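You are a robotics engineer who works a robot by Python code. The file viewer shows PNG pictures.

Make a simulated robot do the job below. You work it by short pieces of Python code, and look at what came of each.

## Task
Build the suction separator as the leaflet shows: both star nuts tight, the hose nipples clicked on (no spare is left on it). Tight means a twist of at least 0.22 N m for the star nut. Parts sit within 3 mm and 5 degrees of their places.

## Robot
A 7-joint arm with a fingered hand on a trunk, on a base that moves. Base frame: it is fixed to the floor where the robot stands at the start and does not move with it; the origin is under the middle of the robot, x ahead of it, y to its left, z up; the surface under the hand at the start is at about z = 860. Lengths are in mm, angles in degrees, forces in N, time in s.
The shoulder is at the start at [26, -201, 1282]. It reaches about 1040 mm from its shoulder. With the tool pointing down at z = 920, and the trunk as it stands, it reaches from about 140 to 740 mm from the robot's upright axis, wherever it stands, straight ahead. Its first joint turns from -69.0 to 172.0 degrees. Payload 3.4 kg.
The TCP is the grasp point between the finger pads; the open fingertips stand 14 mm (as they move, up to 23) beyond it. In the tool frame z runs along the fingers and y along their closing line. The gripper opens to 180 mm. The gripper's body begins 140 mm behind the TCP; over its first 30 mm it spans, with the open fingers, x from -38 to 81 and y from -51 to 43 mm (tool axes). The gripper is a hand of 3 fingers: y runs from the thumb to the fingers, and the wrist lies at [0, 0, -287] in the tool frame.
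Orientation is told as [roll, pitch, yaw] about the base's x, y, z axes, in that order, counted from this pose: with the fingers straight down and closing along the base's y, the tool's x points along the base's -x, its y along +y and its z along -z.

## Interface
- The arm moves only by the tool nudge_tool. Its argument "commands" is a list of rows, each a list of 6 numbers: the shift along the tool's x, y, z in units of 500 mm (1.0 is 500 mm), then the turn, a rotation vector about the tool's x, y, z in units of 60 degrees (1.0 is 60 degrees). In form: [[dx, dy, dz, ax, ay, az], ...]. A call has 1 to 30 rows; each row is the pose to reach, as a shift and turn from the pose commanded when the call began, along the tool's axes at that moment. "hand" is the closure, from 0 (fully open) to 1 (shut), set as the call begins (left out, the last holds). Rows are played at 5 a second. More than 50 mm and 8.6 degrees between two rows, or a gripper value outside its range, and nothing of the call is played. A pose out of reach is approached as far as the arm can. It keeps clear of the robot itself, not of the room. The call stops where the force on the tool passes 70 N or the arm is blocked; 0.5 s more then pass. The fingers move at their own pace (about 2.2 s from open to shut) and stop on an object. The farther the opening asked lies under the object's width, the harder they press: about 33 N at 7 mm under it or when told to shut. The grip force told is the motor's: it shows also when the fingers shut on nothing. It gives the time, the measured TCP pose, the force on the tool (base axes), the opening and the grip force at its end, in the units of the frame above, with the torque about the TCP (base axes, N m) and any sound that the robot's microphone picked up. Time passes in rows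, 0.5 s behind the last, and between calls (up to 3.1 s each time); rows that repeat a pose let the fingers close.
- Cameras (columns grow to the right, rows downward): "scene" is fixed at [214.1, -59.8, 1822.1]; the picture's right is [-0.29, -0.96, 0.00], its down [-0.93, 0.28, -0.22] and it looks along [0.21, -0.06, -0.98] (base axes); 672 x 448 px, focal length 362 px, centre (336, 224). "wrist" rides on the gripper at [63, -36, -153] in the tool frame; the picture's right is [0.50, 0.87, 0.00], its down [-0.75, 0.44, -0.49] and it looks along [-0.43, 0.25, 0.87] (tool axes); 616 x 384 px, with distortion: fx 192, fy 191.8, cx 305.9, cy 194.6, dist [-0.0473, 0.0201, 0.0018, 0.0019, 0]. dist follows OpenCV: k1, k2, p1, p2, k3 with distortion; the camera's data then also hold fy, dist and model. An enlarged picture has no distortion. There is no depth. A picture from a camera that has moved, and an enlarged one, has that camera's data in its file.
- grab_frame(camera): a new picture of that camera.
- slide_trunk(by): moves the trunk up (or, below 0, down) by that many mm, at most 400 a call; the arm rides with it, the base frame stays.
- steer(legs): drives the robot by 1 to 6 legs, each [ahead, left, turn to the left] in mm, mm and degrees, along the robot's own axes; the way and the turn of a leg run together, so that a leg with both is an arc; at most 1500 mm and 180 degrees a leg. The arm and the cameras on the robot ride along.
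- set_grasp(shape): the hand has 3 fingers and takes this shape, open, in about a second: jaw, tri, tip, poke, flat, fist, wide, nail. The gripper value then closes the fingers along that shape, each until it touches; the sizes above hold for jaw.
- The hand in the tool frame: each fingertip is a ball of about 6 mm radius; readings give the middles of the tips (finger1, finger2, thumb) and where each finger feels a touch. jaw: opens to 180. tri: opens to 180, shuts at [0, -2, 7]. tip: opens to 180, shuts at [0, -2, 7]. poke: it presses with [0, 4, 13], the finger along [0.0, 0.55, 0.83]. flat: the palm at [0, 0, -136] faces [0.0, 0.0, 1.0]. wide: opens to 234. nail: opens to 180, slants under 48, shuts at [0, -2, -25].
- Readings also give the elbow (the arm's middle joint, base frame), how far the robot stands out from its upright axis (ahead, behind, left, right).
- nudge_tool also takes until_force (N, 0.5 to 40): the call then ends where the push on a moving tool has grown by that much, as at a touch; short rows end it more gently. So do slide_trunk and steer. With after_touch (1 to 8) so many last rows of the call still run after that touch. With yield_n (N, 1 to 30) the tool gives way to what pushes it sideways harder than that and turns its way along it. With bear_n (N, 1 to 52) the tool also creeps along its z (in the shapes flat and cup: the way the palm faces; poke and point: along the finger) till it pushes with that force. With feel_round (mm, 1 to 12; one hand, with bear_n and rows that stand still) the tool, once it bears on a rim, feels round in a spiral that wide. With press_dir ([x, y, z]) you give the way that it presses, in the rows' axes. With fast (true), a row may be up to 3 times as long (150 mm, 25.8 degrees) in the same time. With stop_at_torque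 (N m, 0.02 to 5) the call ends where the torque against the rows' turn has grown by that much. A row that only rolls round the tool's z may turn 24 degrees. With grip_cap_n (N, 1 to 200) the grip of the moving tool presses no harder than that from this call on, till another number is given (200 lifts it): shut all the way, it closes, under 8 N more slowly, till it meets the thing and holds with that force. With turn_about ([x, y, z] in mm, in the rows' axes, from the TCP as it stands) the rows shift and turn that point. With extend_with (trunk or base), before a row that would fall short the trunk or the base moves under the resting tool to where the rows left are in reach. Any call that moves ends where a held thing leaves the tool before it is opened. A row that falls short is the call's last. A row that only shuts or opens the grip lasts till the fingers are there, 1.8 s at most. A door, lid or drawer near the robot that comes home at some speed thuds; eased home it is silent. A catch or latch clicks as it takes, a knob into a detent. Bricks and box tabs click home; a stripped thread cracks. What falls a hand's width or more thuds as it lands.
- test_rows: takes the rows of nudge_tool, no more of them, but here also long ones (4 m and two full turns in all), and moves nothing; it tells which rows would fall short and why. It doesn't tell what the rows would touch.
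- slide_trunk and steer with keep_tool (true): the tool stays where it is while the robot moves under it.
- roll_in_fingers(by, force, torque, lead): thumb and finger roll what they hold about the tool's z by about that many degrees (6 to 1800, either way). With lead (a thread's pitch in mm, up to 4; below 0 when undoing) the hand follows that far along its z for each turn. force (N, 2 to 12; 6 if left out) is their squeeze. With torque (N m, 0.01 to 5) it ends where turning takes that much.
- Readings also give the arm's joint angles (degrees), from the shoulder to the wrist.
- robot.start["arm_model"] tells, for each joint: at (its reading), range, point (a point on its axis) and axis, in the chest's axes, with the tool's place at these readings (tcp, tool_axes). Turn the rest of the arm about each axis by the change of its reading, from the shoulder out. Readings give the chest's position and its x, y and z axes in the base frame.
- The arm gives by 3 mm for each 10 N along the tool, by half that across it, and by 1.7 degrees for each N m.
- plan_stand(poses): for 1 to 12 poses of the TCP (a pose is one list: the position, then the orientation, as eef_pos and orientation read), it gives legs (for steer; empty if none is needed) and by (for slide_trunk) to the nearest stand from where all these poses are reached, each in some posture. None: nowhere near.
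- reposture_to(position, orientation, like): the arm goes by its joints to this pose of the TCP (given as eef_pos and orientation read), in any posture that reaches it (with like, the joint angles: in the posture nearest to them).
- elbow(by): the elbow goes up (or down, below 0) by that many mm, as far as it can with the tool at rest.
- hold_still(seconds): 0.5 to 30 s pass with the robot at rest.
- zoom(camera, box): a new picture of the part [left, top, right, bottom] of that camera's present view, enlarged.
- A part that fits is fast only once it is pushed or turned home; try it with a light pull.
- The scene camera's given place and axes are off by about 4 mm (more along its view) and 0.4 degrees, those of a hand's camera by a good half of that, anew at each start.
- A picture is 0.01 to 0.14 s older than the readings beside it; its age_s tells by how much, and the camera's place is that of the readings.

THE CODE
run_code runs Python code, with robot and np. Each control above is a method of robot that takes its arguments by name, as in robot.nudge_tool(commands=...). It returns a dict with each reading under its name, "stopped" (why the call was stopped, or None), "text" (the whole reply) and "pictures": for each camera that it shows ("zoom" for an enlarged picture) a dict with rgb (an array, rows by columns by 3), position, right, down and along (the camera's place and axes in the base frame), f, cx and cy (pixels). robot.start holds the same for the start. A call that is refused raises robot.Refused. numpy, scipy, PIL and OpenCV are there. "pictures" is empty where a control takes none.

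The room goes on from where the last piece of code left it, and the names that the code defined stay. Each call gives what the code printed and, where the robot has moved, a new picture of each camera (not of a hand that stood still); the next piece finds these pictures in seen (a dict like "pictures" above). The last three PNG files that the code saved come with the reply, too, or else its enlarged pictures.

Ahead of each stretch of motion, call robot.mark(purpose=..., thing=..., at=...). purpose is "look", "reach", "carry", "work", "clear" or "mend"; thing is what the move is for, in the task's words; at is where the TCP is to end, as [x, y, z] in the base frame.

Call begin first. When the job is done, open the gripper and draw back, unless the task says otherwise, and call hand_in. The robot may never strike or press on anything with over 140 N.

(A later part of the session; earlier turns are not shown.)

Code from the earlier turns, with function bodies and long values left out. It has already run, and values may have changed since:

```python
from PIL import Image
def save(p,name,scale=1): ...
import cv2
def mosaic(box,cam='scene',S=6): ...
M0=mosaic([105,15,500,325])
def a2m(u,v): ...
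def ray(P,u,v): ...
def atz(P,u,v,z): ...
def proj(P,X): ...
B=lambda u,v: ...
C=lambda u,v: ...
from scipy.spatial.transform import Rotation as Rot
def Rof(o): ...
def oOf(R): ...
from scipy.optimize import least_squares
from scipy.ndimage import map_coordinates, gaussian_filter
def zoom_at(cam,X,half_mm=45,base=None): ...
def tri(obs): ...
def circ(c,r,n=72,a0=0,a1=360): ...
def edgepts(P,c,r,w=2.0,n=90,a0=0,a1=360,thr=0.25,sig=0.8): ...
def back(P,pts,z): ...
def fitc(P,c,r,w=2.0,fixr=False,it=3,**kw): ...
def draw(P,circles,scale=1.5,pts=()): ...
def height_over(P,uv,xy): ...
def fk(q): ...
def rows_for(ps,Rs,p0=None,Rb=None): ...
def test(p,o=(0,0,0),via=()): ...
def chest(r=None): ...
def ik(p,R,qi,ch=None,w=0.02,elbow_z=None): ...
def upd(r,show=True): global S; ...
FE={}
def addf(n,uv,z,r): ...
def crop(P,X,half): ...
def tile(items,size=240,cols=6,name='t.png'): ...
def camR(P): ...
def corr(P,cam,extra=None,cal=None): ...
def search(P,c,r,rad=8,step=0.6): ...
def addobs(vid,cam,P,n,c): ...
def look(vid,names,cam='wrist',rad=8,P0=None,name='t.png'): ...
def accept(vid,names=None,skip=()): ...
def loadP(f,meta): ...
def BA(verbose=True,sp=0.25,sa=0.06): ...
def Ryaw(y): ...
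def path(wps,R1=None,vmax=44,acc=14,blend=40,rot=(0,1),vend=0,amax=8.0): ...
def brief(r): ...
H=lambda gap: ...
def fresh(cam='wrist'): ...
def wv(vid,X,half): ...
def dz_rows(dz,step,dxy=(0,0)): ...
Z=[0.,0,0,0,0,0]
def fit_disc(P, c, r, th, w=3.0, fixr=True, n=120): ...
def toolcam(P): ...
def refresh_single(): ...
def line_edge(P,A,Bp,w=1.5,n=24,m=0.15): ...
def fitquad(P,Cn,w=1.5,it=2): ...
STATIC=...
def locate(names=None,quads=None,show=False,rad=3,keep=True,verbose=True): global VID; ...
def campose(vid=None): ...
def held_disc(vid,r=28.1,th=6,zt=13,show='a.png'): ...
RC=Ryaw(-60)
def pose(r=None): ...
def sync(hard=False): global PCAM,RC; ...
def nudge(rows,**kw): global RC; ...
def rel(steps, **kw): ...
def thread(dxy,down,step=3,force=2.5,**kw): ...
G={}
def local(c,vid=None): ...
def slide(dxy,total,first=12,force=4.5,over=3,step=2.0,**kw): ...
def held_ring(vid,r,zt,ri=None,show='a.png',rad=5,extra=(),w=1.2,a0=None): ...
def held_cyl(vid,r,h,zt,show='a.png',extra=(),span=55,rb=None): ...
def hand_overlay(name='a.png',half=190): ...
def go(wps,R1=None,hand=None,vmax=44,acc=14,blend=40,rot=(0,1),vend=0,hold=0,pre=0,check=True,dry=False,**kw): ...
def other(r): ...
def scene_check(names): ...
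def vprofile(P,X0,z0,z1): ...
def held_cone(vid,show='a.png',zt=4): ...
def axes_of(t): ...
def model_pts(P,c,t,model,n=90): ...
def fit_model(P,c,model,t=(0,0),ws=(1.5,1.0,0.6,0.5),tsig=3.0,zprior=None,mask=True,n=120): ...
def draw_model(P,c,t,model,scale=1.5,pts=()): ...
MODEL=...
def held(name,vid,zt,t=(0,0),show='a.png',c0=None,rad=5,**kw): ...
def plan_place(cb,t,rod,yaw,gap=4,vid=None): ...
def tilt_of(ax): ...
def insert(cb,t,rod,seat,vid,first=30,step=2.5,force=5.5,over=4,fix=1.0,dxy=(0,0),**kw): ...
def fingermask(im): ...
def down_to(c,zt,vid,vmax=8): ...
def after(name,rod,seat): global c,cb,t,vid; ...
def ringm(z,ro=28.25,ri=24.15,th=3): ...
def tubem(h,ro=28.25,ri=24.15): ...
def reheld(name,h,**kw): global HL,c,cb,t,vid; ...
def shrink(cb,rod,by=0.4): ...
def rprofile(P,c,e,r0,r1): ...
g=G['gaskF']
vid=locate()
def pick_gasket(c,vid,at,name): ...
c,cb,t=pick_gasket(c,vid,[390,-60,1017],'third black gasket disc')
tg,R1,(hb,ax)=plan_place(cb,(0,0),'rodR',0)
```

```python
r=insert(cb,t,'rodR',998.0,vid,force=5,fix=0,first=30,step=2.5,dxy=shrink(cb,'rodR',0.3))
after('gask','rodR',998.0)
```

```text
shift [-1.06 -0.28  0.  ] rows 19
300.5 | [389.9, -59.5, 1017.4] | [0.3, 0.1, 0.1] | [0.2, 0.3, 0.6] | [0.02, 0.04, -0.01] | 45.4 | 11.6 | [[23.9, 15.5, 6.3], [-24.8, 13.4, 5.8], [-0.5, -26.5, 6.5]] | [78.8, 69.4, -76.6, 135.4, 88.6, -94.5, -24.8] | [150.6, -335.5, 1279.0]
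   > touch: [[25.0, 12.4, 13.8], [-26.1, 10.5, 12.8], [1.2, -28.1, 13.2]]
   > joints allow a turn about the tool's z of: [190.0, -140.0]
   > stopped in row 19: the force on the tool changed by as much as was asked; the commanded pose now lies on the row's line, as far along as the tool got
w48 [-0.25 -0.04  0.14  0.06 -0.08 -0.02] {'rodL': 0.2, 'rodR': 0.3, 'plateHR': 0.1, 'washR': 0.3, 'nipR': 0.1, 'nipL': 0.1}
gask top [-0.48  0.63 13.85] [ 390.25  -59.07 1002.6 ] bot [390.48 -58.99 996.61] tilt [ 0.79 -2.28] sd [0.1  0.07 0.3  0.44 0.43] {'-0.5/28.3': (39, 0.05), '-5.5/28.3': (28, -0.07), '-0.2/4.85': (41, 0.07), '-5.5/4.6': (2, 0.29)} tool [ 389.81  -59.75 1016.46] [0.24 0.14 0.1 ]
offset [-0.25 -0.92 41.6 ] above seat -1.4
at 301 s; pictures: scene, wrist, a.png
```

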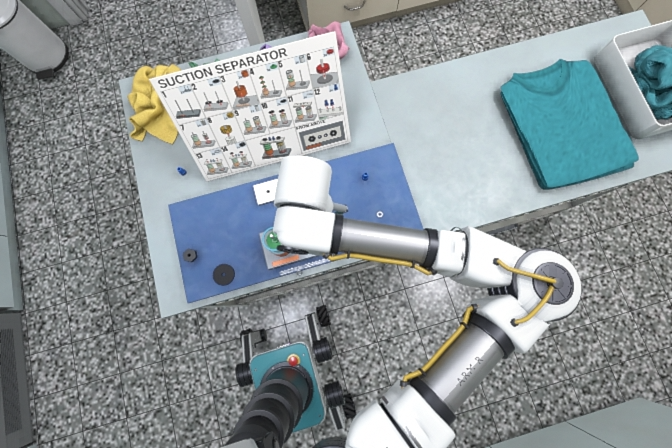

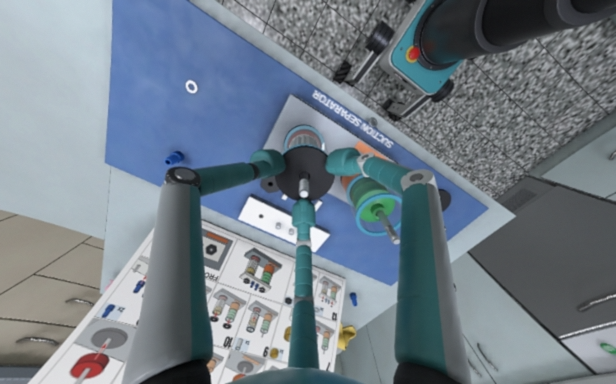

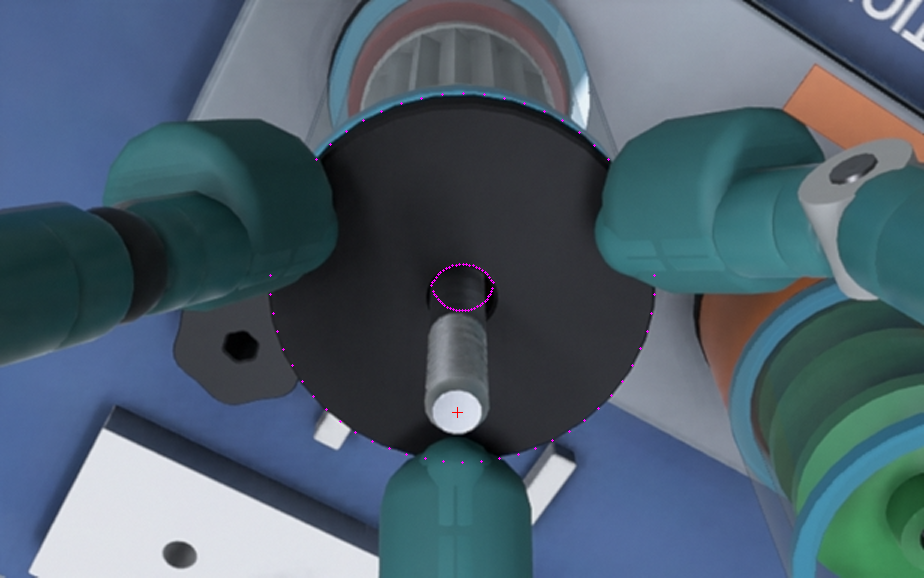

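```python
g=G['gaskL'];p0,_=pose()
robot.mark(purpose='clear',thing='third black gasket disc',at=[390,-60,1075])
r=go([[p0[0],p0[1],1095],[g[0]+3,g[1],1090],[g[0],g[1],901]],Ryaw(-60),hand=H(69),vmax=42,acc=12,blend=[36,75],rot=(0.2,0.85),pre=1)
robot.mark(purpose='reach',thing='fourth black gasket disc',at=[float(g[0]),float(g[1]),884])
vid=locate();c,cb,t=held('gask',vid,0,c0=g,rad=0,ws=(2,1.2,0.8,0.5,0.4),tsig=0.3,show='b.png')
```

```text
305.0 | [366.4, 206.2, 900.2] | [0.2, -0.2, -60.1] | [-0.5, 0.9, 0.0] | [-0.04, 0.0, -0.01] | 69.3 | 0.0 | [[35.0, 21.1, 7.3], [-34.3, 21.1, 8.0], [-0.1, -41.1, 6.5]] | [74.2, 30.9, -93.5, 129.3, 71.1, -90.2, 68.9] | [325.2, -155.2, 1200.2]
   > joints allow a turn about the tool's z of: [110.0, -240.0]
w49 [-0.06  0.22 -0.15 -0.04 -0.01 -0.01] {'plateHR': 0.1, 'plateHL': 0.0}
gask top [ 1.87 -0.34 25.4 ] [365.46 207.36 873.87] bot [365.46 207.37 867.87] tilt [0.11 0.02] sd [0.06 0.05 0.19 0.22 0.22] {'-0.5/28.3': (65, -0.04), '-5.5/28.3': (36, 0.04), '-0.2/4.85': (35, -0.0), '-5.5/4.6': (53, 0.08)} tool [366.56 205.94 899.27] [  0.19  -0.19 -60.2 ]
at 305 s; pictures: scene, wrist, b.png
```

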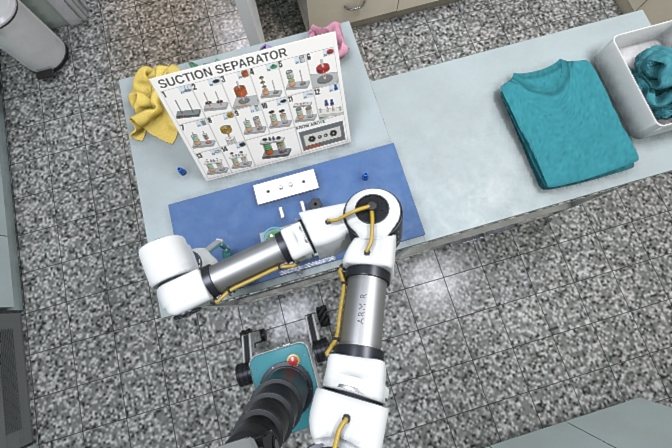

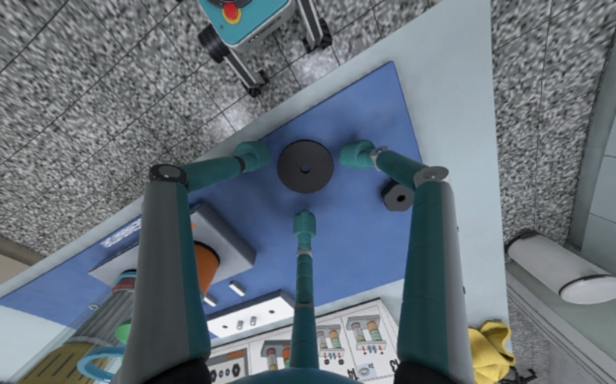

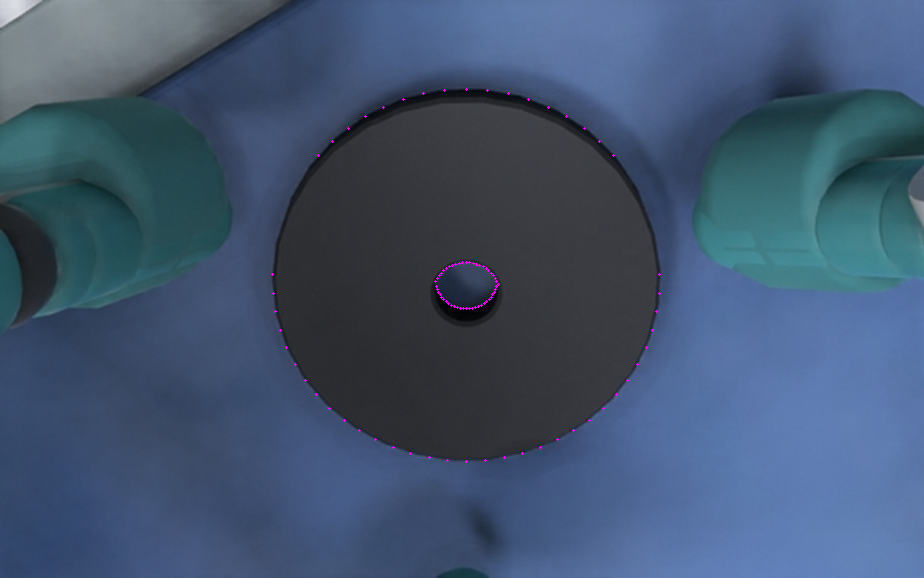

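```python
c,cb,t=pick_gasket(c,vid,[391,40,1017],'fourth black gasket disc')
```

```text
306.0 | [365.5, 208.2, 885.9] | [0.2, -0.2, -60.1] | [0.2, 0.7, 0.0] | [0.02, -0.01, -0.01] | 69.3 | 0.0 | [[35.0, 21.1, 7.3], [-34.3, 21.1, 8.0], [-0.1, -41.1, 6.5]] | [72.9, 30.6, -94.5, 128.5, 69.1, -89.4, 68.8] | [318.7, -151.0, 1191.4]
   > joints allow a turn about the tool's z of: [110.0, -250.0]
gask top [-0.29 -0.03 11.42] [365.16 206.83 874.35] bot [365.16 206.83 868.35] tilt [0.07 0.02] sd [0.07 0.05 0.18 0.22 0.22] {'-0.5/28.3': (64, -0.04), '-5.5/28.3': (35, 0.04), '-0.2/4.85': (30, 0.0), '-5.5/4.6': (51, 0.07)} tool [364.99 207.11 885.77] [  0.19  -0.22 -60.1 ]
307.5 | [366.0, 208.2, 886.4] | [0.3, -0.1, -60.1] | [0.0, 1.1, 2.6] | [0.06, -0.03, 0.0] | 46.9 | 10.9 | [[23.7, 14.5, 5.7], [-23.7, 13.5, 7.3], [0.0, -27.1, 6.1]] | [72.9, 30.7, -94.5, 128.5, 69.1, -89.3, 68.7] | [320.7, -157.3, 1189.4]
   > mean force: [-0.03, 0.45, 1.24]
   > touch: [[24.4, 12.9, 13.1], [-21.1, 17.3, 13.2], [3.3, -28.3, 12.5]]
   > joints allow a turn about the tool's z of: [110.0, -250.0]
309.2 | [366.3, 207.1, 908.9] | [0.3, -0.2, -60.1] | [-0.3, 0.0, -1.1] | [-0.03, 0.0, 0.02] | 46.5 | 11.9 | [[23.7, 14.5, 5.7], [-23.3, 13.3, 6.1], [0.0, -27.1, 6.1]] | [74.7, 30.6, -92.5, 129.7, 72.1, -91.0, 69.3] | [322.0, -157.0, 1205.5]
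   > touch: [[25.0, 13.8, 13.3], [-22.7, 16.5, 12.9], [3.5, -27.9, 13.4]]
   > joints allow a turn about the tool's z of: [110.0, -240.0]
gask top [-0.53 -0.4  12.74] [365.11 207.66 894.71] bot [365.23 207.56 888.71] tilt [-0.94 -1.15] sd [0.09 0.07 0.26 0.4  0.41] {'-0.5/28.3': (47, -0.01), '-5.5/28.3': (30, -0.03), '-0.2/4.85': (35, 0.12), '-5.5/4.6': (47, 0.13)} tool [365.14 208.31 907.45] [  0.24  -0.08 -60.08]
at 309 s; pictures: scene, wrist, a.png
```

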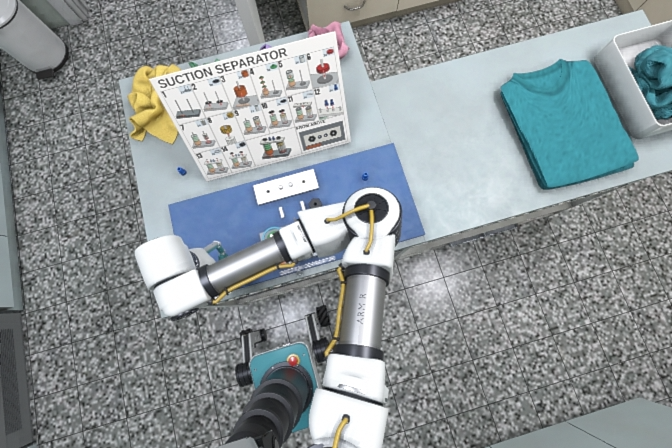

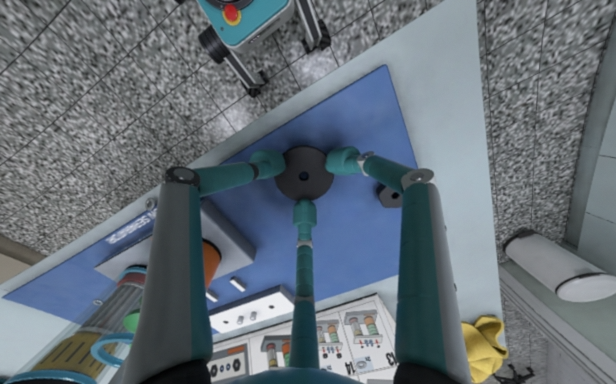

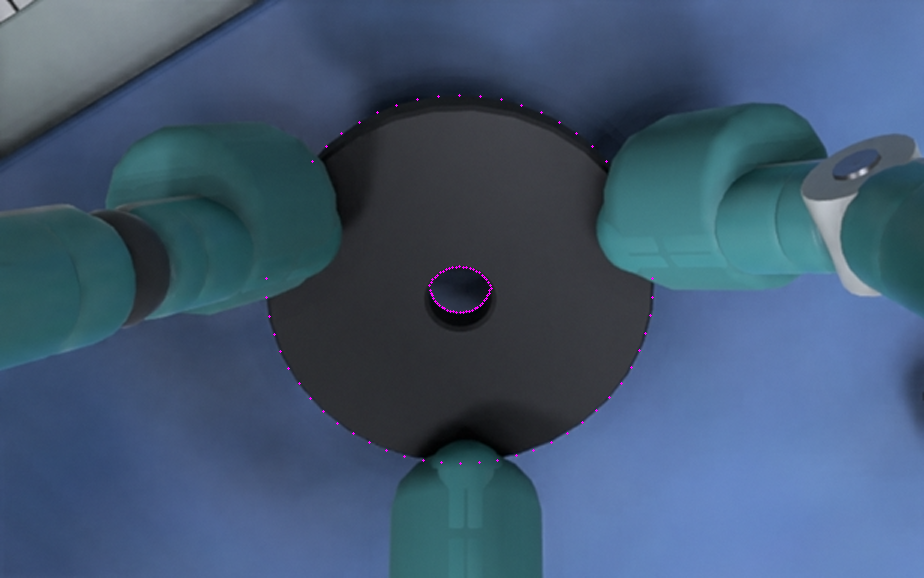

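```python
tg,R1,(hb,ax)=plan_place(cb,(0,0),'rodL',-60)
r=go([[372,195,1078],tg+[0,0,28],tg],R1,vmax=34,acc=8,blend=[65,18],rot=(0.2,0.85))
reheld('gask',6,rad=0,ws=(1.2,0.8,0.5,0.4),tsig=1.0);print(FE['rodL'][0]-cb)
```

```text
312.4 | [390.8, 41.0, 1063.4] | [0.1, -0.3, -60.1] | [-0.1, 1.0, 0.2] | [-0.01, 0.02, 0.02] | 46.5 | 11.8 | [[23.7, 14.5, 5.7], [-24.4, 14.8, 6.1], [0.0, -27.1, 6.1]] | [86.3, 54.8, -75.3, 135.9, 95.8, -100.0, 51.2] | [235.1, -279.5, 1288.8]
   > touch: [[24.9, 14.1, 12.7], [-22.6, 17.6, 13.6], [3.8, -28.3, 13.2]]
   > joints allow a turn about the tool's z of: [120.0, -220.0]
w50 [ 0.86 -0.16  0.11 -0.02 -0.    0.01] {'rodR': 0.2, 'plateHL': 0.1, 'nipR': 0.4, 'nipL': 0.2, 'lab0': 0.1, 'lab1': 0.4, 'lab2': 0.2, 'lab3': 0.7}
gask top [-0.54 -0.24 12.33] [ 390.41   40.71 1050.26] bot [ 390.42   40.64 1044.26] tilt [-0.68 -0.1 ] sd [0.08 0.06 0.23 0.34 0.34] {'-0.5/28.3': (49, -0.05), '-5.5/28.3': (29, 0.03), '-0.2/4.85': (40, 0.0), '-5.5/4.6': (53, 0.1)} tool [ 390.31   41.33 1062.59] [ 5.00e-02 -2.10e-01 -6.01e+01]
[ 0.63280372 -0.56463838 -6.03123237]
at 312 s; pictures: scene, wrist, a.png
```

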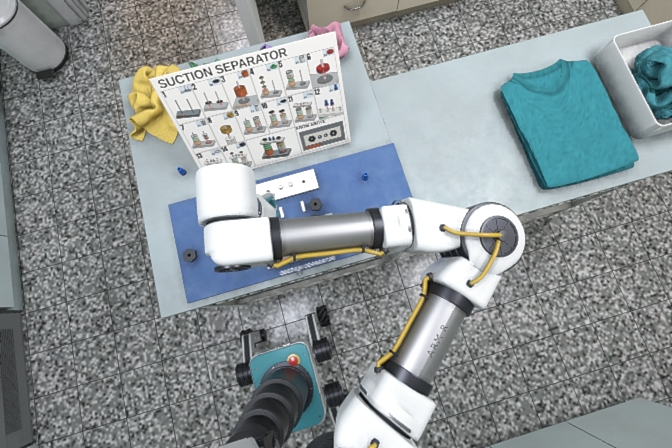

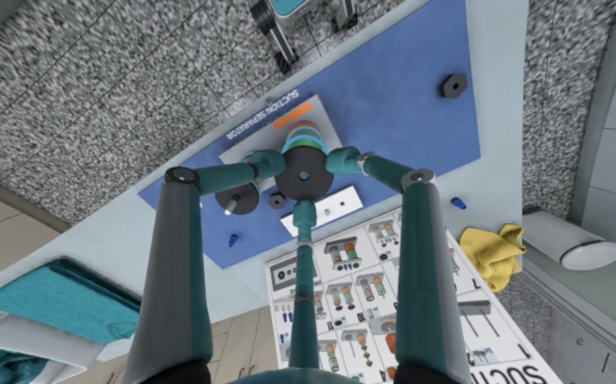

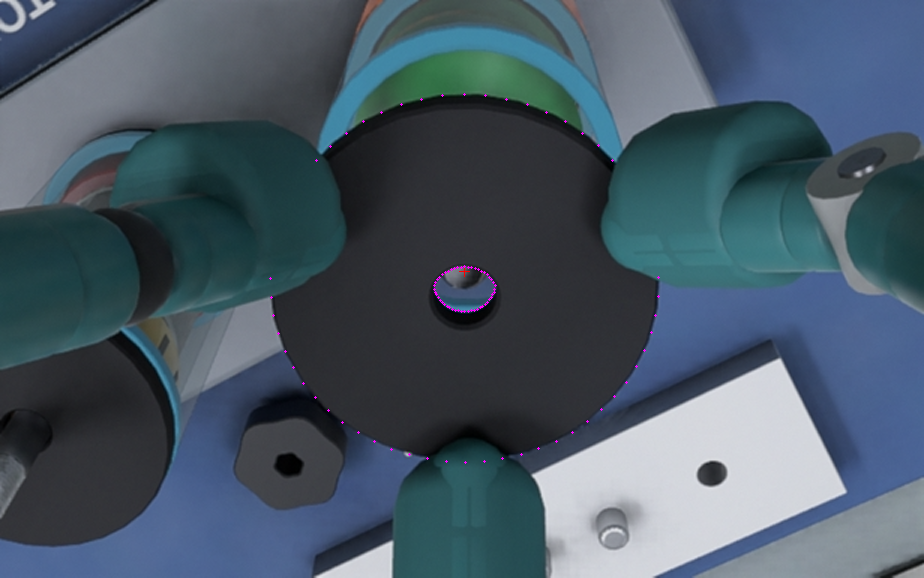

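```python
r=insert(cb,t,'rodL',998.0,vid,force=5,fix=0,first=32,step=2.5,dxy=shrink(cb,'rodL',0.35))
after('gask','rodL',998.0)
M0c=corr(M0,'scene')
PLq=np.array([atz(M0c,*uv,881.9) for uv in [B(890,423),C(151,625),C(182,737),B(919,538)]])
PLq,q=fitquad(crop(M0c,PLq.mean(0),110),PLq,w=1.2);print(PLq.round(2),q,FE['plateHL'][0],FE['plateHR'][0])
```

```text
shift [ 0.38 -0.34  0.  ] rows 19
315.9 | [391.0, 42.1, 1036.0] | [0.1, -0.3, -60.1] | [-0.1, -0.3, 1.9] | [0.0, -0.01, -0.02] | 46.9 | 11.7 | [[23.7, 14.5, 5.7], [-24.4, 14.8, 6.1], [0.0, -27.1, 6.1]] | [83.3, 54.9, -77.0, 136.2, 91.6, -98.3, 50.9] | [234.4, -284.1, 1274.6]
   > touch: [[25.9, 13.8, 13.5], [-22.0, 16.6, 12.7], [3.7, -28.3, 12.7]]
   > joints allow a turn about the tool's z of: [120.0, -220.0]
   > stopped in row 15: the force on the tool changed by as much as was asked; the commanded pose now lies on the row's line, as far along as the tool got
w51 [0.18 0.18 0.09 0.09 0.   0.03] {'rodL': 0.4, 'rodR': 0.2, 'plateHL': 0.4, 'nipR': 0.3, 'nipL': 0.1, 'lab0': 0.1, 'lab1': 0.3, 'lab2': 0.0, 'lab3': 0.4}
gask top [-0.47 -0.38 12.09] [ 390.94   41.16 1024.37] bot [ 390.87   41.09 1018.37] tilt [-0.61  0.67] sd [0.09 0.07 0.24 0.33 0.39] {'-0.5/28.3': (52, -0.02), '-5.5/28.3': (23, 0.02), '-0.2/4.85': (28, -0.01), '-5.5/4.6': (24, 0.12)} tool [ 391.     41.8  1036.45] [ 6.000e-02 -2.800e-01 -6.013e+01]
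offset [ 0.18 -1.02 19.86] above seat 20.4
[[576.05  73.43 881.9 ]
 [574.73 -96.42 881.9 ]
 [518.85 -95.99 881.9 ]
 [520.17  73.9  881.9 ]] 1.0 [548.01489547  38.80790039 881.49432454] [547.2260457  -61.16551772 881.51919696]
at 316 s; pictures: scene, wrist, a.png
```

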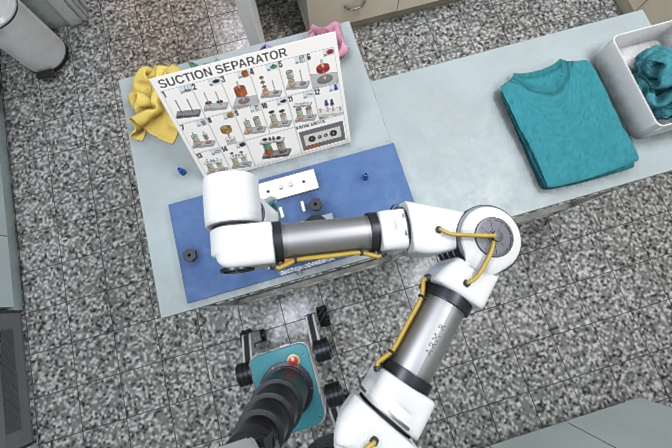

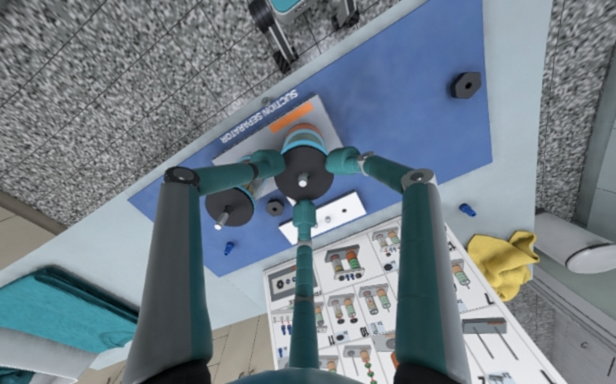

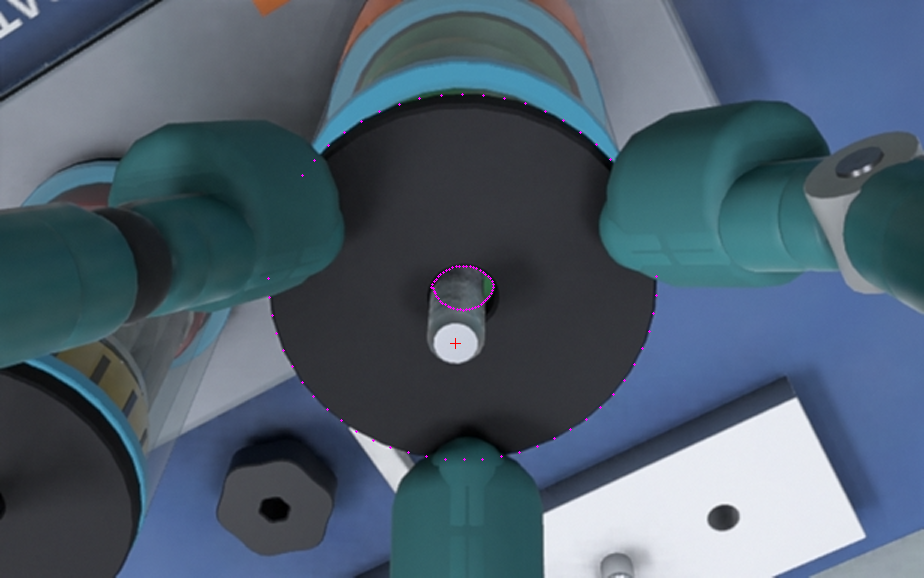

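```python
HL=local(c,vid)
r=insert(cb,t,'rodL',998.0,vid,force=5,fix=0,first=6,step=2,dxy=shrink(cb,'rodL',0.1))
print('tool',campose()[0],'expected',998+18.3)
```

```text
shift [ 0.16 -0.92  0.  ] rows 10
318.9 | [391.7, 41.3, 1017.5] | [0.4, -0.2, -60.0] | [-0.1, -0.7, 2.2] | [0.03, -0.05, 0.02] | 47.0 | 12.5 | [[23.7, 14.5, 5.7], [-24.1, 13.1, 6.4], [0.0, -27.1, 6.1]] | [80.9, 55.6, -78.2, 136.5, 88.2, -96.6, 50.2] | [230.8, -283.3, 1264.4]
   > touch: [[25.0, 13.9, 13.1], [-22.0, 17.8, 12.9], [4.0, -27.6, 13.1]]
   > joints allow a turn about the tool's z of: [120.0, -220.0]
   > stopped in row 10: the force on the tool changed by as much as was asked; the commanded pose now lies on the row's line, as far along as the tool got
tool [ 390.69929855   39.82875075 1016.5210433 ] expected 1016.3
at 319 s; pictures: scene, wrist
```

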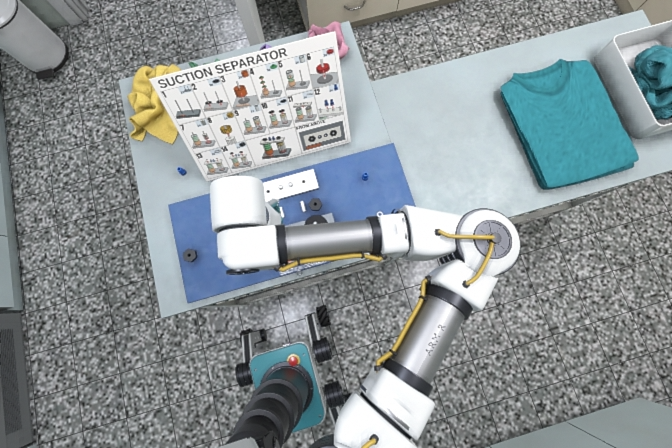

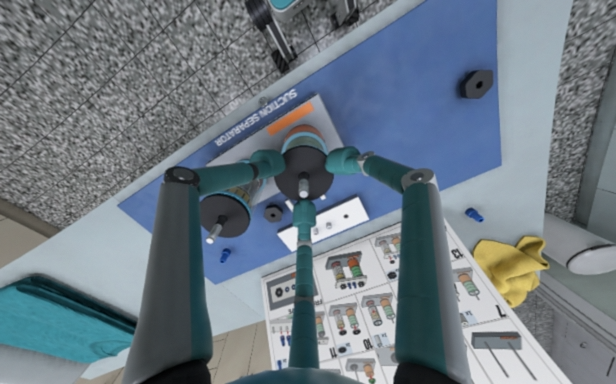

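```python
pc=(FE['plateHL'][0]+FE['plateHR'][0])/2;pd=FE['plateHL'][0]-FE['plateHR'][0];pyaw=np.degrees(np.arctan2(-pd[0],pd[1]));print(pc,pyaw)
rd=FE['rodL'][0]-FE['rodR'][0];ryaw=np.degrees(np.arctan2(-rd[0],rd[1]));print(ryaw)
R1=Ryaw(-90+pyaw);g=pc+R1@[0,11.3,0];p0,_=pose();print(g)
robot.mark(purpose='clear',thing='fourth black gasket disc',at=[391,40,1075])
r=go([[p0[0],p0[1],1095],[g[0],g[1],1075],[g[0],g[1],916]],R1,hand=H(100),vmax=38,acc=12,blend=[36,55],rot=(0.25,0.8),pre=1)
robot.mark(purpose='reach',thing='top plate',at=[float(g[0]),float(g[1]),883])
vid=locate();P=wv(vid,pc,85);Image.fromarray(draw(P,[(FE['plateHL'][0],4.8),(FE['plateHR'][0],4.8)],2,pts=list(PLq))).save('a.png')
```

```text
[547.62047059 -11.17880866 881.50676075] -0.4520884181895052
-0.4675015768568566
[558.92011883 -11.26796961 881.50676075]
323.1 | [557.8, -13.0, 914.5] | [-0.1, -0.2, -90.5] | [0.7, 0.0, -0.3] | [-0.01, -0.01, -0.02] | 100.6 | 0.0 | [[48.6, 28.2, 6.9], [-47.4, 27.7, 6.9], [0.0, -56.7, 7.8]] | [74.4, 45.7, -82.2, 101.1, 77.7, -88.5, 55.0] | [268.2, -242.5, 1223.6]
   > joints allow a turn about the tool's z of: [120.0, -220.0]
w52 [ 0.19 -0.77 -0.47  0.    0.   -0.09] {'plateHR': 0.6, 'plateHL': 0.2, 'nipR': 0.5}
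at 323 s; pictures: scene, wrist, a.png
```

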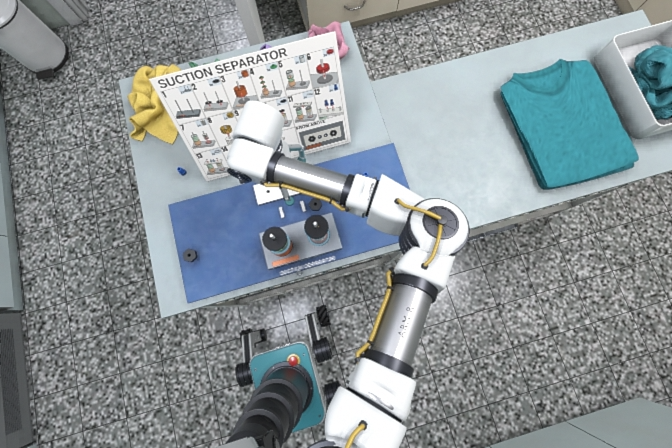

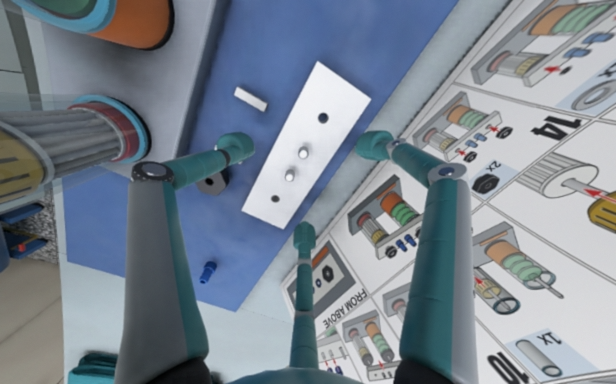

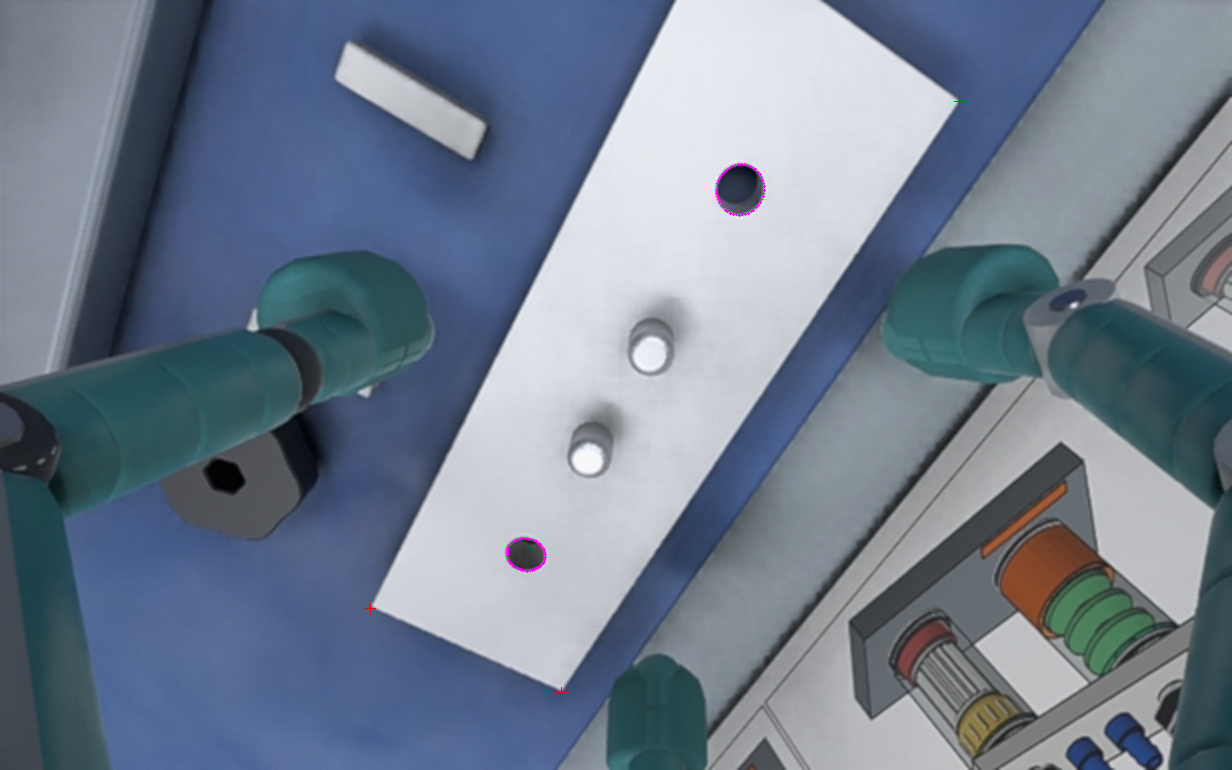

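```python
def plate_samples():
    L=[];T=[]
    for s in np.linspace(-80,80,65):
        for x in (-28,28):L.append([x,s,0]);T.append([0,1,0])
    for s in np.linspace(-24,24,21):
        for y in (-85,85):L.append([s,y,0]);T.append([1,0,0])
    for y in (-50,50):
        for a in np.radians(np.arange(0,360,8)):L.append([4.83*np.cos(a),y+4.83*np.sin(a),0]);T.append([-np.sin(a),np.cos(a),0])
    return np.array(L,float),np.array(T,float)
def fit_rigid(Ps,c,R,L,T,ws=(2,1.2,0.7,0.5),prior=None):
    data=[]
    for P in Ps:
        im=P['rgb'].astype(np.float32);data.append((P,[gaussian_filter(im[...,k],0.8) for k in range(3)],fingermask(P['rgb'])))
    c=np.array(c,float)
    for w in ws:
        obs=[]
        for P,ims,fm in data:
            Hh,W=fm.shape
            X=c+L@R.T;uv=proj(P,X);tg=proj(P,X+0.1*T@R.T)-uv;tg/=np.linalg.norm(tg,axis=1,keepdims=True);nn=np.stack([tg[:,1],-tg[:,0]],1)
            k=P['f']/((X-P['position'])@P['along']);s=np.linspace(-w,w,41)[None]*k[:,None]
            U=uv[:,None]+s[:,:,None]*nn[:,None]
            prof=np.stack([map_coordinates(i,[U[...,1],U[...,0]],order=1,mode='nearest') for i in ims],-1)
            ds=s[:,1]-s[:,0];g=gaussian_filter(np.linalg.norm(np.gradient(prof,axis=1),axis=-1),(0,1.0))/ds[:,None]
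            j=g[:,2:-2].argmax(1)+2;ii=np.arange(len(j));gm=g[ii,j];den=np.minimum(g[ii,j-1]-2*gm+g[ii,j+1],-1e-9)
            o=s[ii,j]+np.clip(0.5*(g[ii,j-1]-g[ii,j+1])/den,-1,1)*ds;E=uv+o[:,None]*nn
            Ei=np.clip(E.round().astype(int),0,[W-1,Hh-1])
            ok=(E[:,0]>3)&(E[:,0]<W-4)&(E[:,1]>3)&(E[:,1]<Hh-4)&(j>2)&(j<38)&(gm>3)&~fm[Ei[:,1],Ei[:,0]]
            obs.append((P,L[ok],E[ok],nn[ok],k[ok]))
        def rr(y):
            Rn=Rot.from_rotvec(np.radians(y[3:])).as_matrix()@R
            return np.concatenate([((proj(P,c+y[:3]+l@Rn.T)-E)*nn).sum(1)/k for P,l,E,nn,k in obs])
        def f(y):
            r=rr(y)/0.08;r=r/np.sqrt(np.sqrt(1+(r/1.5)**2))/(1+(r/8)**2)**0.2
            return np.r_[r*0.4,y/np.array(prior if prior is not None else [10,10,10,5,5,5])]
        sol=least_squares(f,np.zeros(6));r=rr(sol.x)
        c=c+sol.x[:3];R=Rot.from_rotvec(np.radians(sol.x[3:])).as_matrix()@R
    return c,R,(len(r),int((np.abs(r)<0.2).sum())),np.sqrt(np.diag(np.linalg.inv(sol.jac.T@sol.jac)))
PLs=plate_samples()
def plate_fit(vid,c,R,show='a.png',**kw):
    Ps=[wv(vid,c+R@[0,y,0],42) for y in (-55,0,55)]
    c,R,n,sd=fit_rigid(Ps,c,R,*PLs,**kw)
    pt,Rt=campose(vid)
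    print('plate',c.round(2),Rot.from_matrix(R).as_euler('xyz',degrees=True).round(2),n,sd.round(2),'in tool',(Rt.T@(c-pt)).round(2),'tool',pt.round(2),oOf(Rt).round(2))
    if show:
        P=wv(vid,c,88);im=draw(P,[],2,pts=[FE['rodL'][0],FE['rodR'][0]])
        for u,v in proj(P,c+PLs[0][::2]@R.T):cv2.circle(im,(int(round(2*u+.5)),int(round(2*v+.5))),1,(255,0,255),-1)
        for u,v in proj(P,c+PLs[0][1::4]@R.T):cv2.circle(im,(int(round(2*u+.5)),int(round(2*v+.5))),1,(255,0,255),-1)
        Image.fromarray(im).save(show)
    return c,R
Rz=lambda a:Rot.from_euler('z',a,degrees=True).as_matrix()
pc,pR=plate_fit(vid,pc,Rz(pyaw),show=None)
P=wv(vid,pc,28);save(P,'b.png',2)
for y in (-15,15):
  for z in (890,892,894):
    X=pc+pR@[0,y,0];X[2]=z;X=search(P,X,3.1,rad=4,step=0.3);a,b,q=fitc(P,X,3.1,w=0.6);print(y,z,(pR.T@(a-pc)).round(2),round(b,2),q)
```

```text
plate [547.65 -11.21 881.39] [ 0.04  0.69 -0.45] (397, 374) [0.02 0.03 0.09 0.07 0.21 0.02] in tool [ 0.96 -9.96 33.05] tool [557.71 -12.14 914.41] [ -0.18  -0.17 -90.4 ]
-15 890 [  0.13 -15.25   8.62] 3.39 0.7888888888888889
-15 892 [ -0.18 -14.35  10.61] 3.35 0.7888888888888889
-15 894 [ -0.5  -13.46  12.61] 3.31 0.7888888888888889
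15 890 [ 0.07 13.07  8.6 ] 3.44 0.7111111111111111
15 892 [-0.24 13.65 10.59] 3.4 0.7111111111111111
15 894 [-0.67 14.87 12.59] 3.46 0.6111111111111112
at 323 s; pictures: b.png
```

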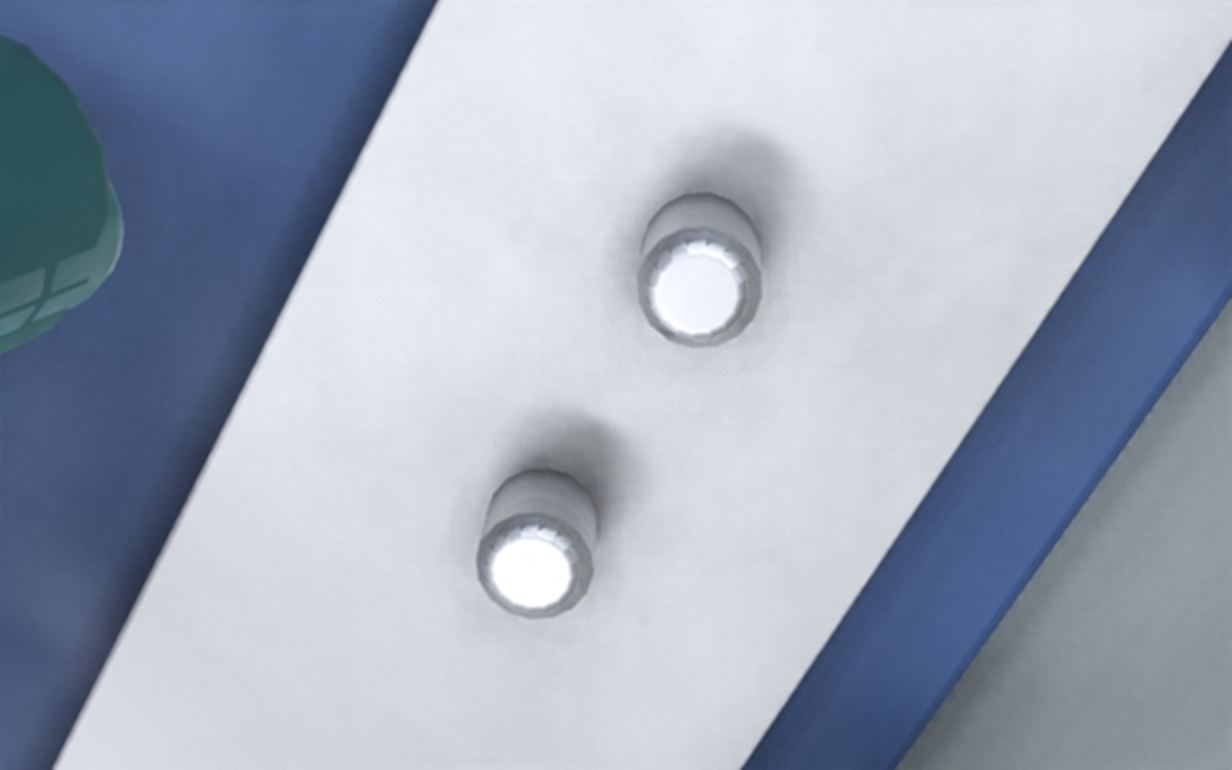

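```python
pt,Rt=campose(vid);p0,_=pose();d=pc-(pt+Rt@[0,-11.3,2.0])
r=go([p0+[d[0],d[1],-10],p0+d],None,vmax=10,acc=4,blend=3)
r=nudge([Z],hand=H(60),grip_cap_n=20)
robot.mark(purpose='carry',thing='top plate',at=[402,-10,1020])
STATIC.remove('plateHR');STATIC.remove('plateHL')
r=rel([[0,0,z] for z in (3,8,15,22)])
pt,Rt=campose()
pc,pR=plate_fit(None,pt+Rt@[0,-11.3,2.0],Rz(pyaw),ws=(3,2,1.2,0.7,0.5))
```

```text
324.6 | [559.3, -10.9, 884.0] | [-0.1, -0.2, -90.5] | [-0.4, -0.3, 0.0] | [0.01, 0.01, 0.02] | 100.6 | 0.1 | [[48.6, 28.2, 6.9], [-47.4, 27.7, 6.9], [0.0, -56.7, 7.8]] | [71.9, 44.7, -83.1, 98.9, 75.5, -86.0, 54.3] | [270.2, -236.5, 1209.3]
   > joints allow a turn about the tool's z of: [120.0, -220.0]
326.0 | [560.7, -12.1, 882.7] | [-0.1, -0.2, -90.5] | [0.5, -0.4, 0.3] | [-0.02, 0.01, 0.01] | 62.1 | 15.9 | [[20.4, 19.1, 5.4], [-20.4, 18.2, 5.0], [0.0, -44.1, 6.9]] | [71.8, 44.6, -83.1, 98.9, 75.4, -85.9, 54.3] | [271.1, -232.1, 1208.9]
   > mean force: [-0.07, -0.1, 0.09]
   > touch: [[19.5, 15.2, 5.3], [-19.9, 15.5, 5.6], [0.0, -41.8, 6.9]]
   > joints allow a turn about the tool's z of: [120.0, -220.0]
327.5 | [559.6, -10.4, 905.9] | [0.0, -0.2, -90.5] | [0.3, 0.7, -1.8] | [0.0, -0.01, 0.03] | 63.8 | 18.5 | [[22.4, 15.9, 5.0], [-21.6, 16.2, 5.4], [0.4, -45.5, 7.0]] | [74.1, 45.3, -83.1, 100.1, 77.3, -87.4, 54.8] | [270.5, -237.9, 1220.7]
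   > touch: [[22.0, 13.1, 5.9], [-21.7, 12.9, 6.3], [-0.4, -43.2, 7.4]]
   > joints allow a turn about the tool's z of: [120.0, -220.0]
plate [546.44 -11.26 903.01] [-0.13  0.4  -0.1 ] (339, 324) [0.02 0.03 0.08 0.06 0.23 0.02] in tool [ -0.36 -14.83   2.09] tool [561.28 -11.   905.06] [ -0.15  -0.14 -90.38]
at 327 s; pictures: scene, wrist, a.png
```

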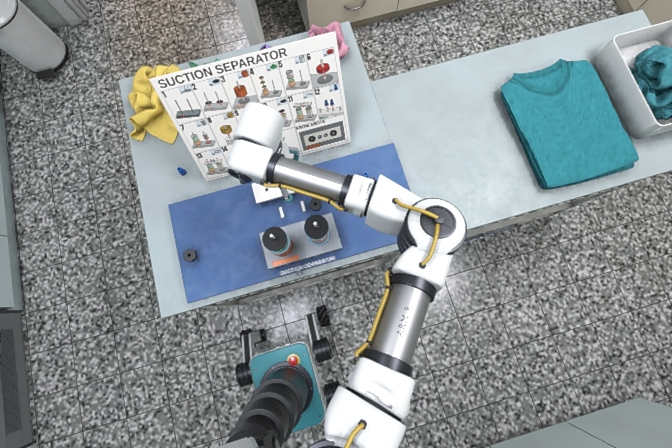

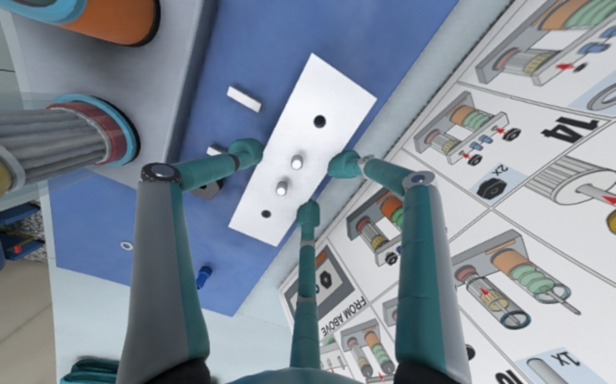

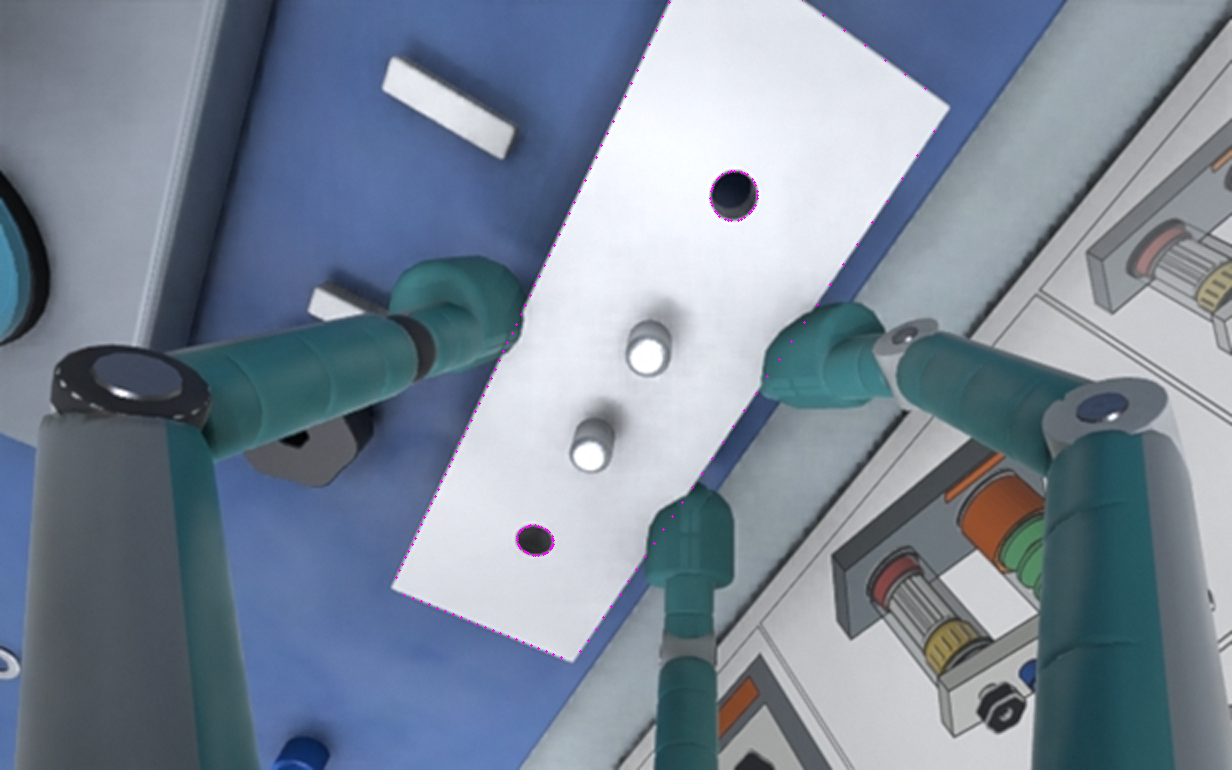

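```python
PB_=Rot.from_euler('y',-0.6,degrees=True).as_matrix()  # bias of the fit seen on the mat
RM_=(FE['rodL'][0]+FE['rodR'][0])/2
pt,Rt=campose();hp=Rt.T@(pc-pt);hR=Rt.T@pR
Rd=Rz(ryaw)@(PB_@pR).T;R1=Rd@RC;print(oOf(R1))
tg=RM_+[0,0,18]-(Rd@Rt)@hp
r=go([[555,-11,1085],tg+[0,0,28],tg],R1,vmax=32,acc=8,blend=[60,18],rot=(0.2,0.85))
def replate():
    global pc,pR,vid,hp,hR
    vid=locate();pt,Rt=campose(vid)
    pc,pR=plate_fit(vid,pt+Rt@hp,Rt@hR,ws=(1.5,1.0,0.7,0.5));hp=Rt.T@(pc-pt);hR=Rt.T@pR
    for n,y in (('rodL',50),('rodR',-50)):print(n,(FE[n][0]-(pc+PB_@pR@[0,y,-14])).round(2))
replate()
```

```text
[-2.55350502e-01  1.01070651e-02 -9.08253617e+01]
330.9 | [404.0, -10.3, 1058.9] | [-0.4, 0.0, -90.9] | [-0.5, 0.4, -0.9] | [0.02, -0.06, 0.05] | 63.8 | 18.5 | [[22.4, 15.9, 5.0], [-21.6, 16.2, 5.4], [0.4, -45.5, 7.0]] | [83.5, 60.7, -73.2, 133.2, 94.8, -100.4, 73.1] | [204.4, -306.9, 1284.0]
   > touch: [[22.9, 12.2, 6.3], [-21.2, 13.0, 5.5], [-0.2, -43.3, 6.4]]
   > joints allow a turn about the tool's z of: [100.0, -240.0]
w53 [ 0.09  0.36  0.12 -0.04 -0.01  0.05] {'nipL': 0.1}
plate [ 388.34  -10.3  1057.41] [-0.02  0.74 -0.6 ] (349, 317) [0.02 0.03 0.08 0.07 0.24 0.02] in tool [ -0.36 -14.82   2.22] tool [ 403.17  -10.16 1059.53] [-3.700e-01  1.000e-02 -9.081e+01]
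rodL [ 2.22  0.38 -5.17]
rodR [ 2.45  0.39 -5.21]
at 331 s; pictures: scene, wrist, a.png
```

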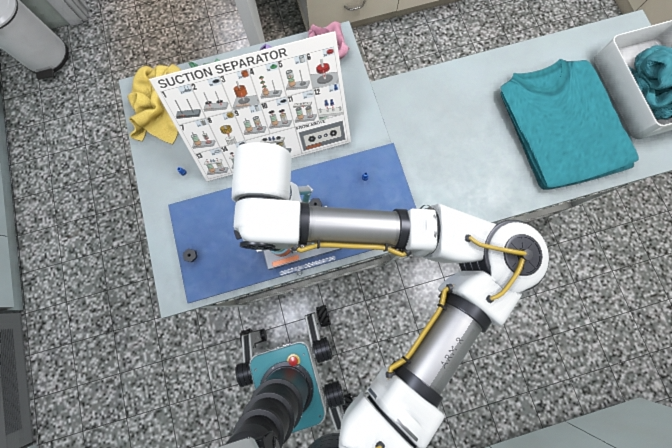

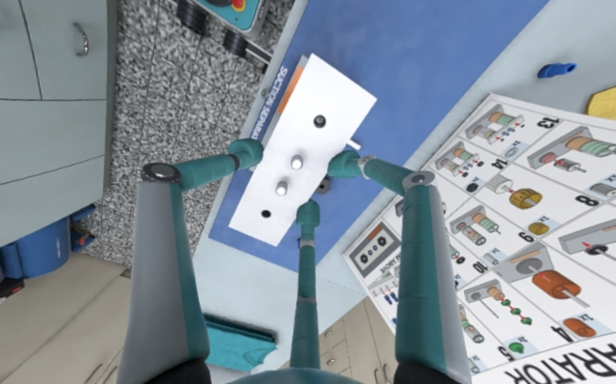

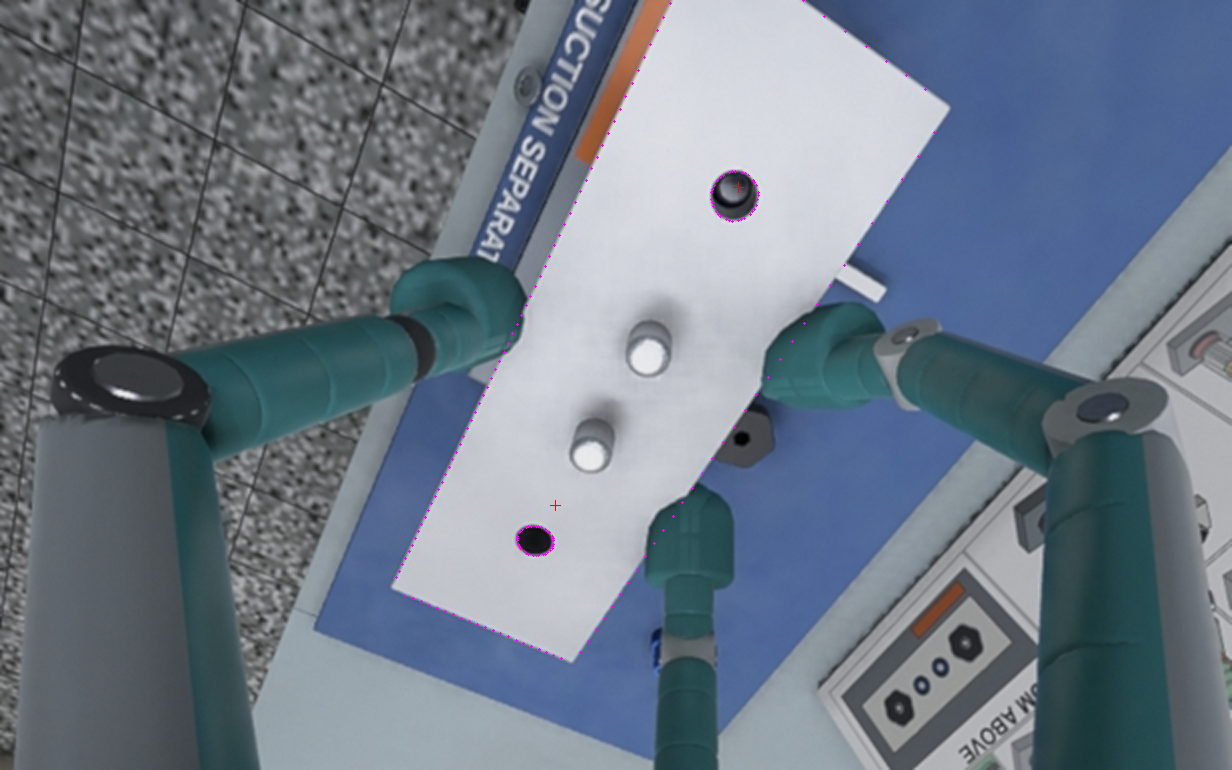

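```python
P=wv(vid,FE['rodL'][0],10);Q=crop(P,FE['rodL'][0],10)
c1=search(Q,FE['rodL'][0],3.06,rad=2.5,step=0.2);c2,r2,q=fitc(Q,c1,3.06,w=0.5);print(c2-FE['rodL'][0],r2,q)
Image.fromarray(draw(Q,[(c2,r2),(pc+PB_@pR@[0,50,-14],4.8),(pc+PB_@pR@[0,50,0],4.8)],5,pts=[FE['rodL'][0]])).save('a.png')
```

```text
[-0.68006577 -1.12921233  0.        ] 3.2965630296505624 0.7333333333333333
at 331 s; pictures: a.png
```

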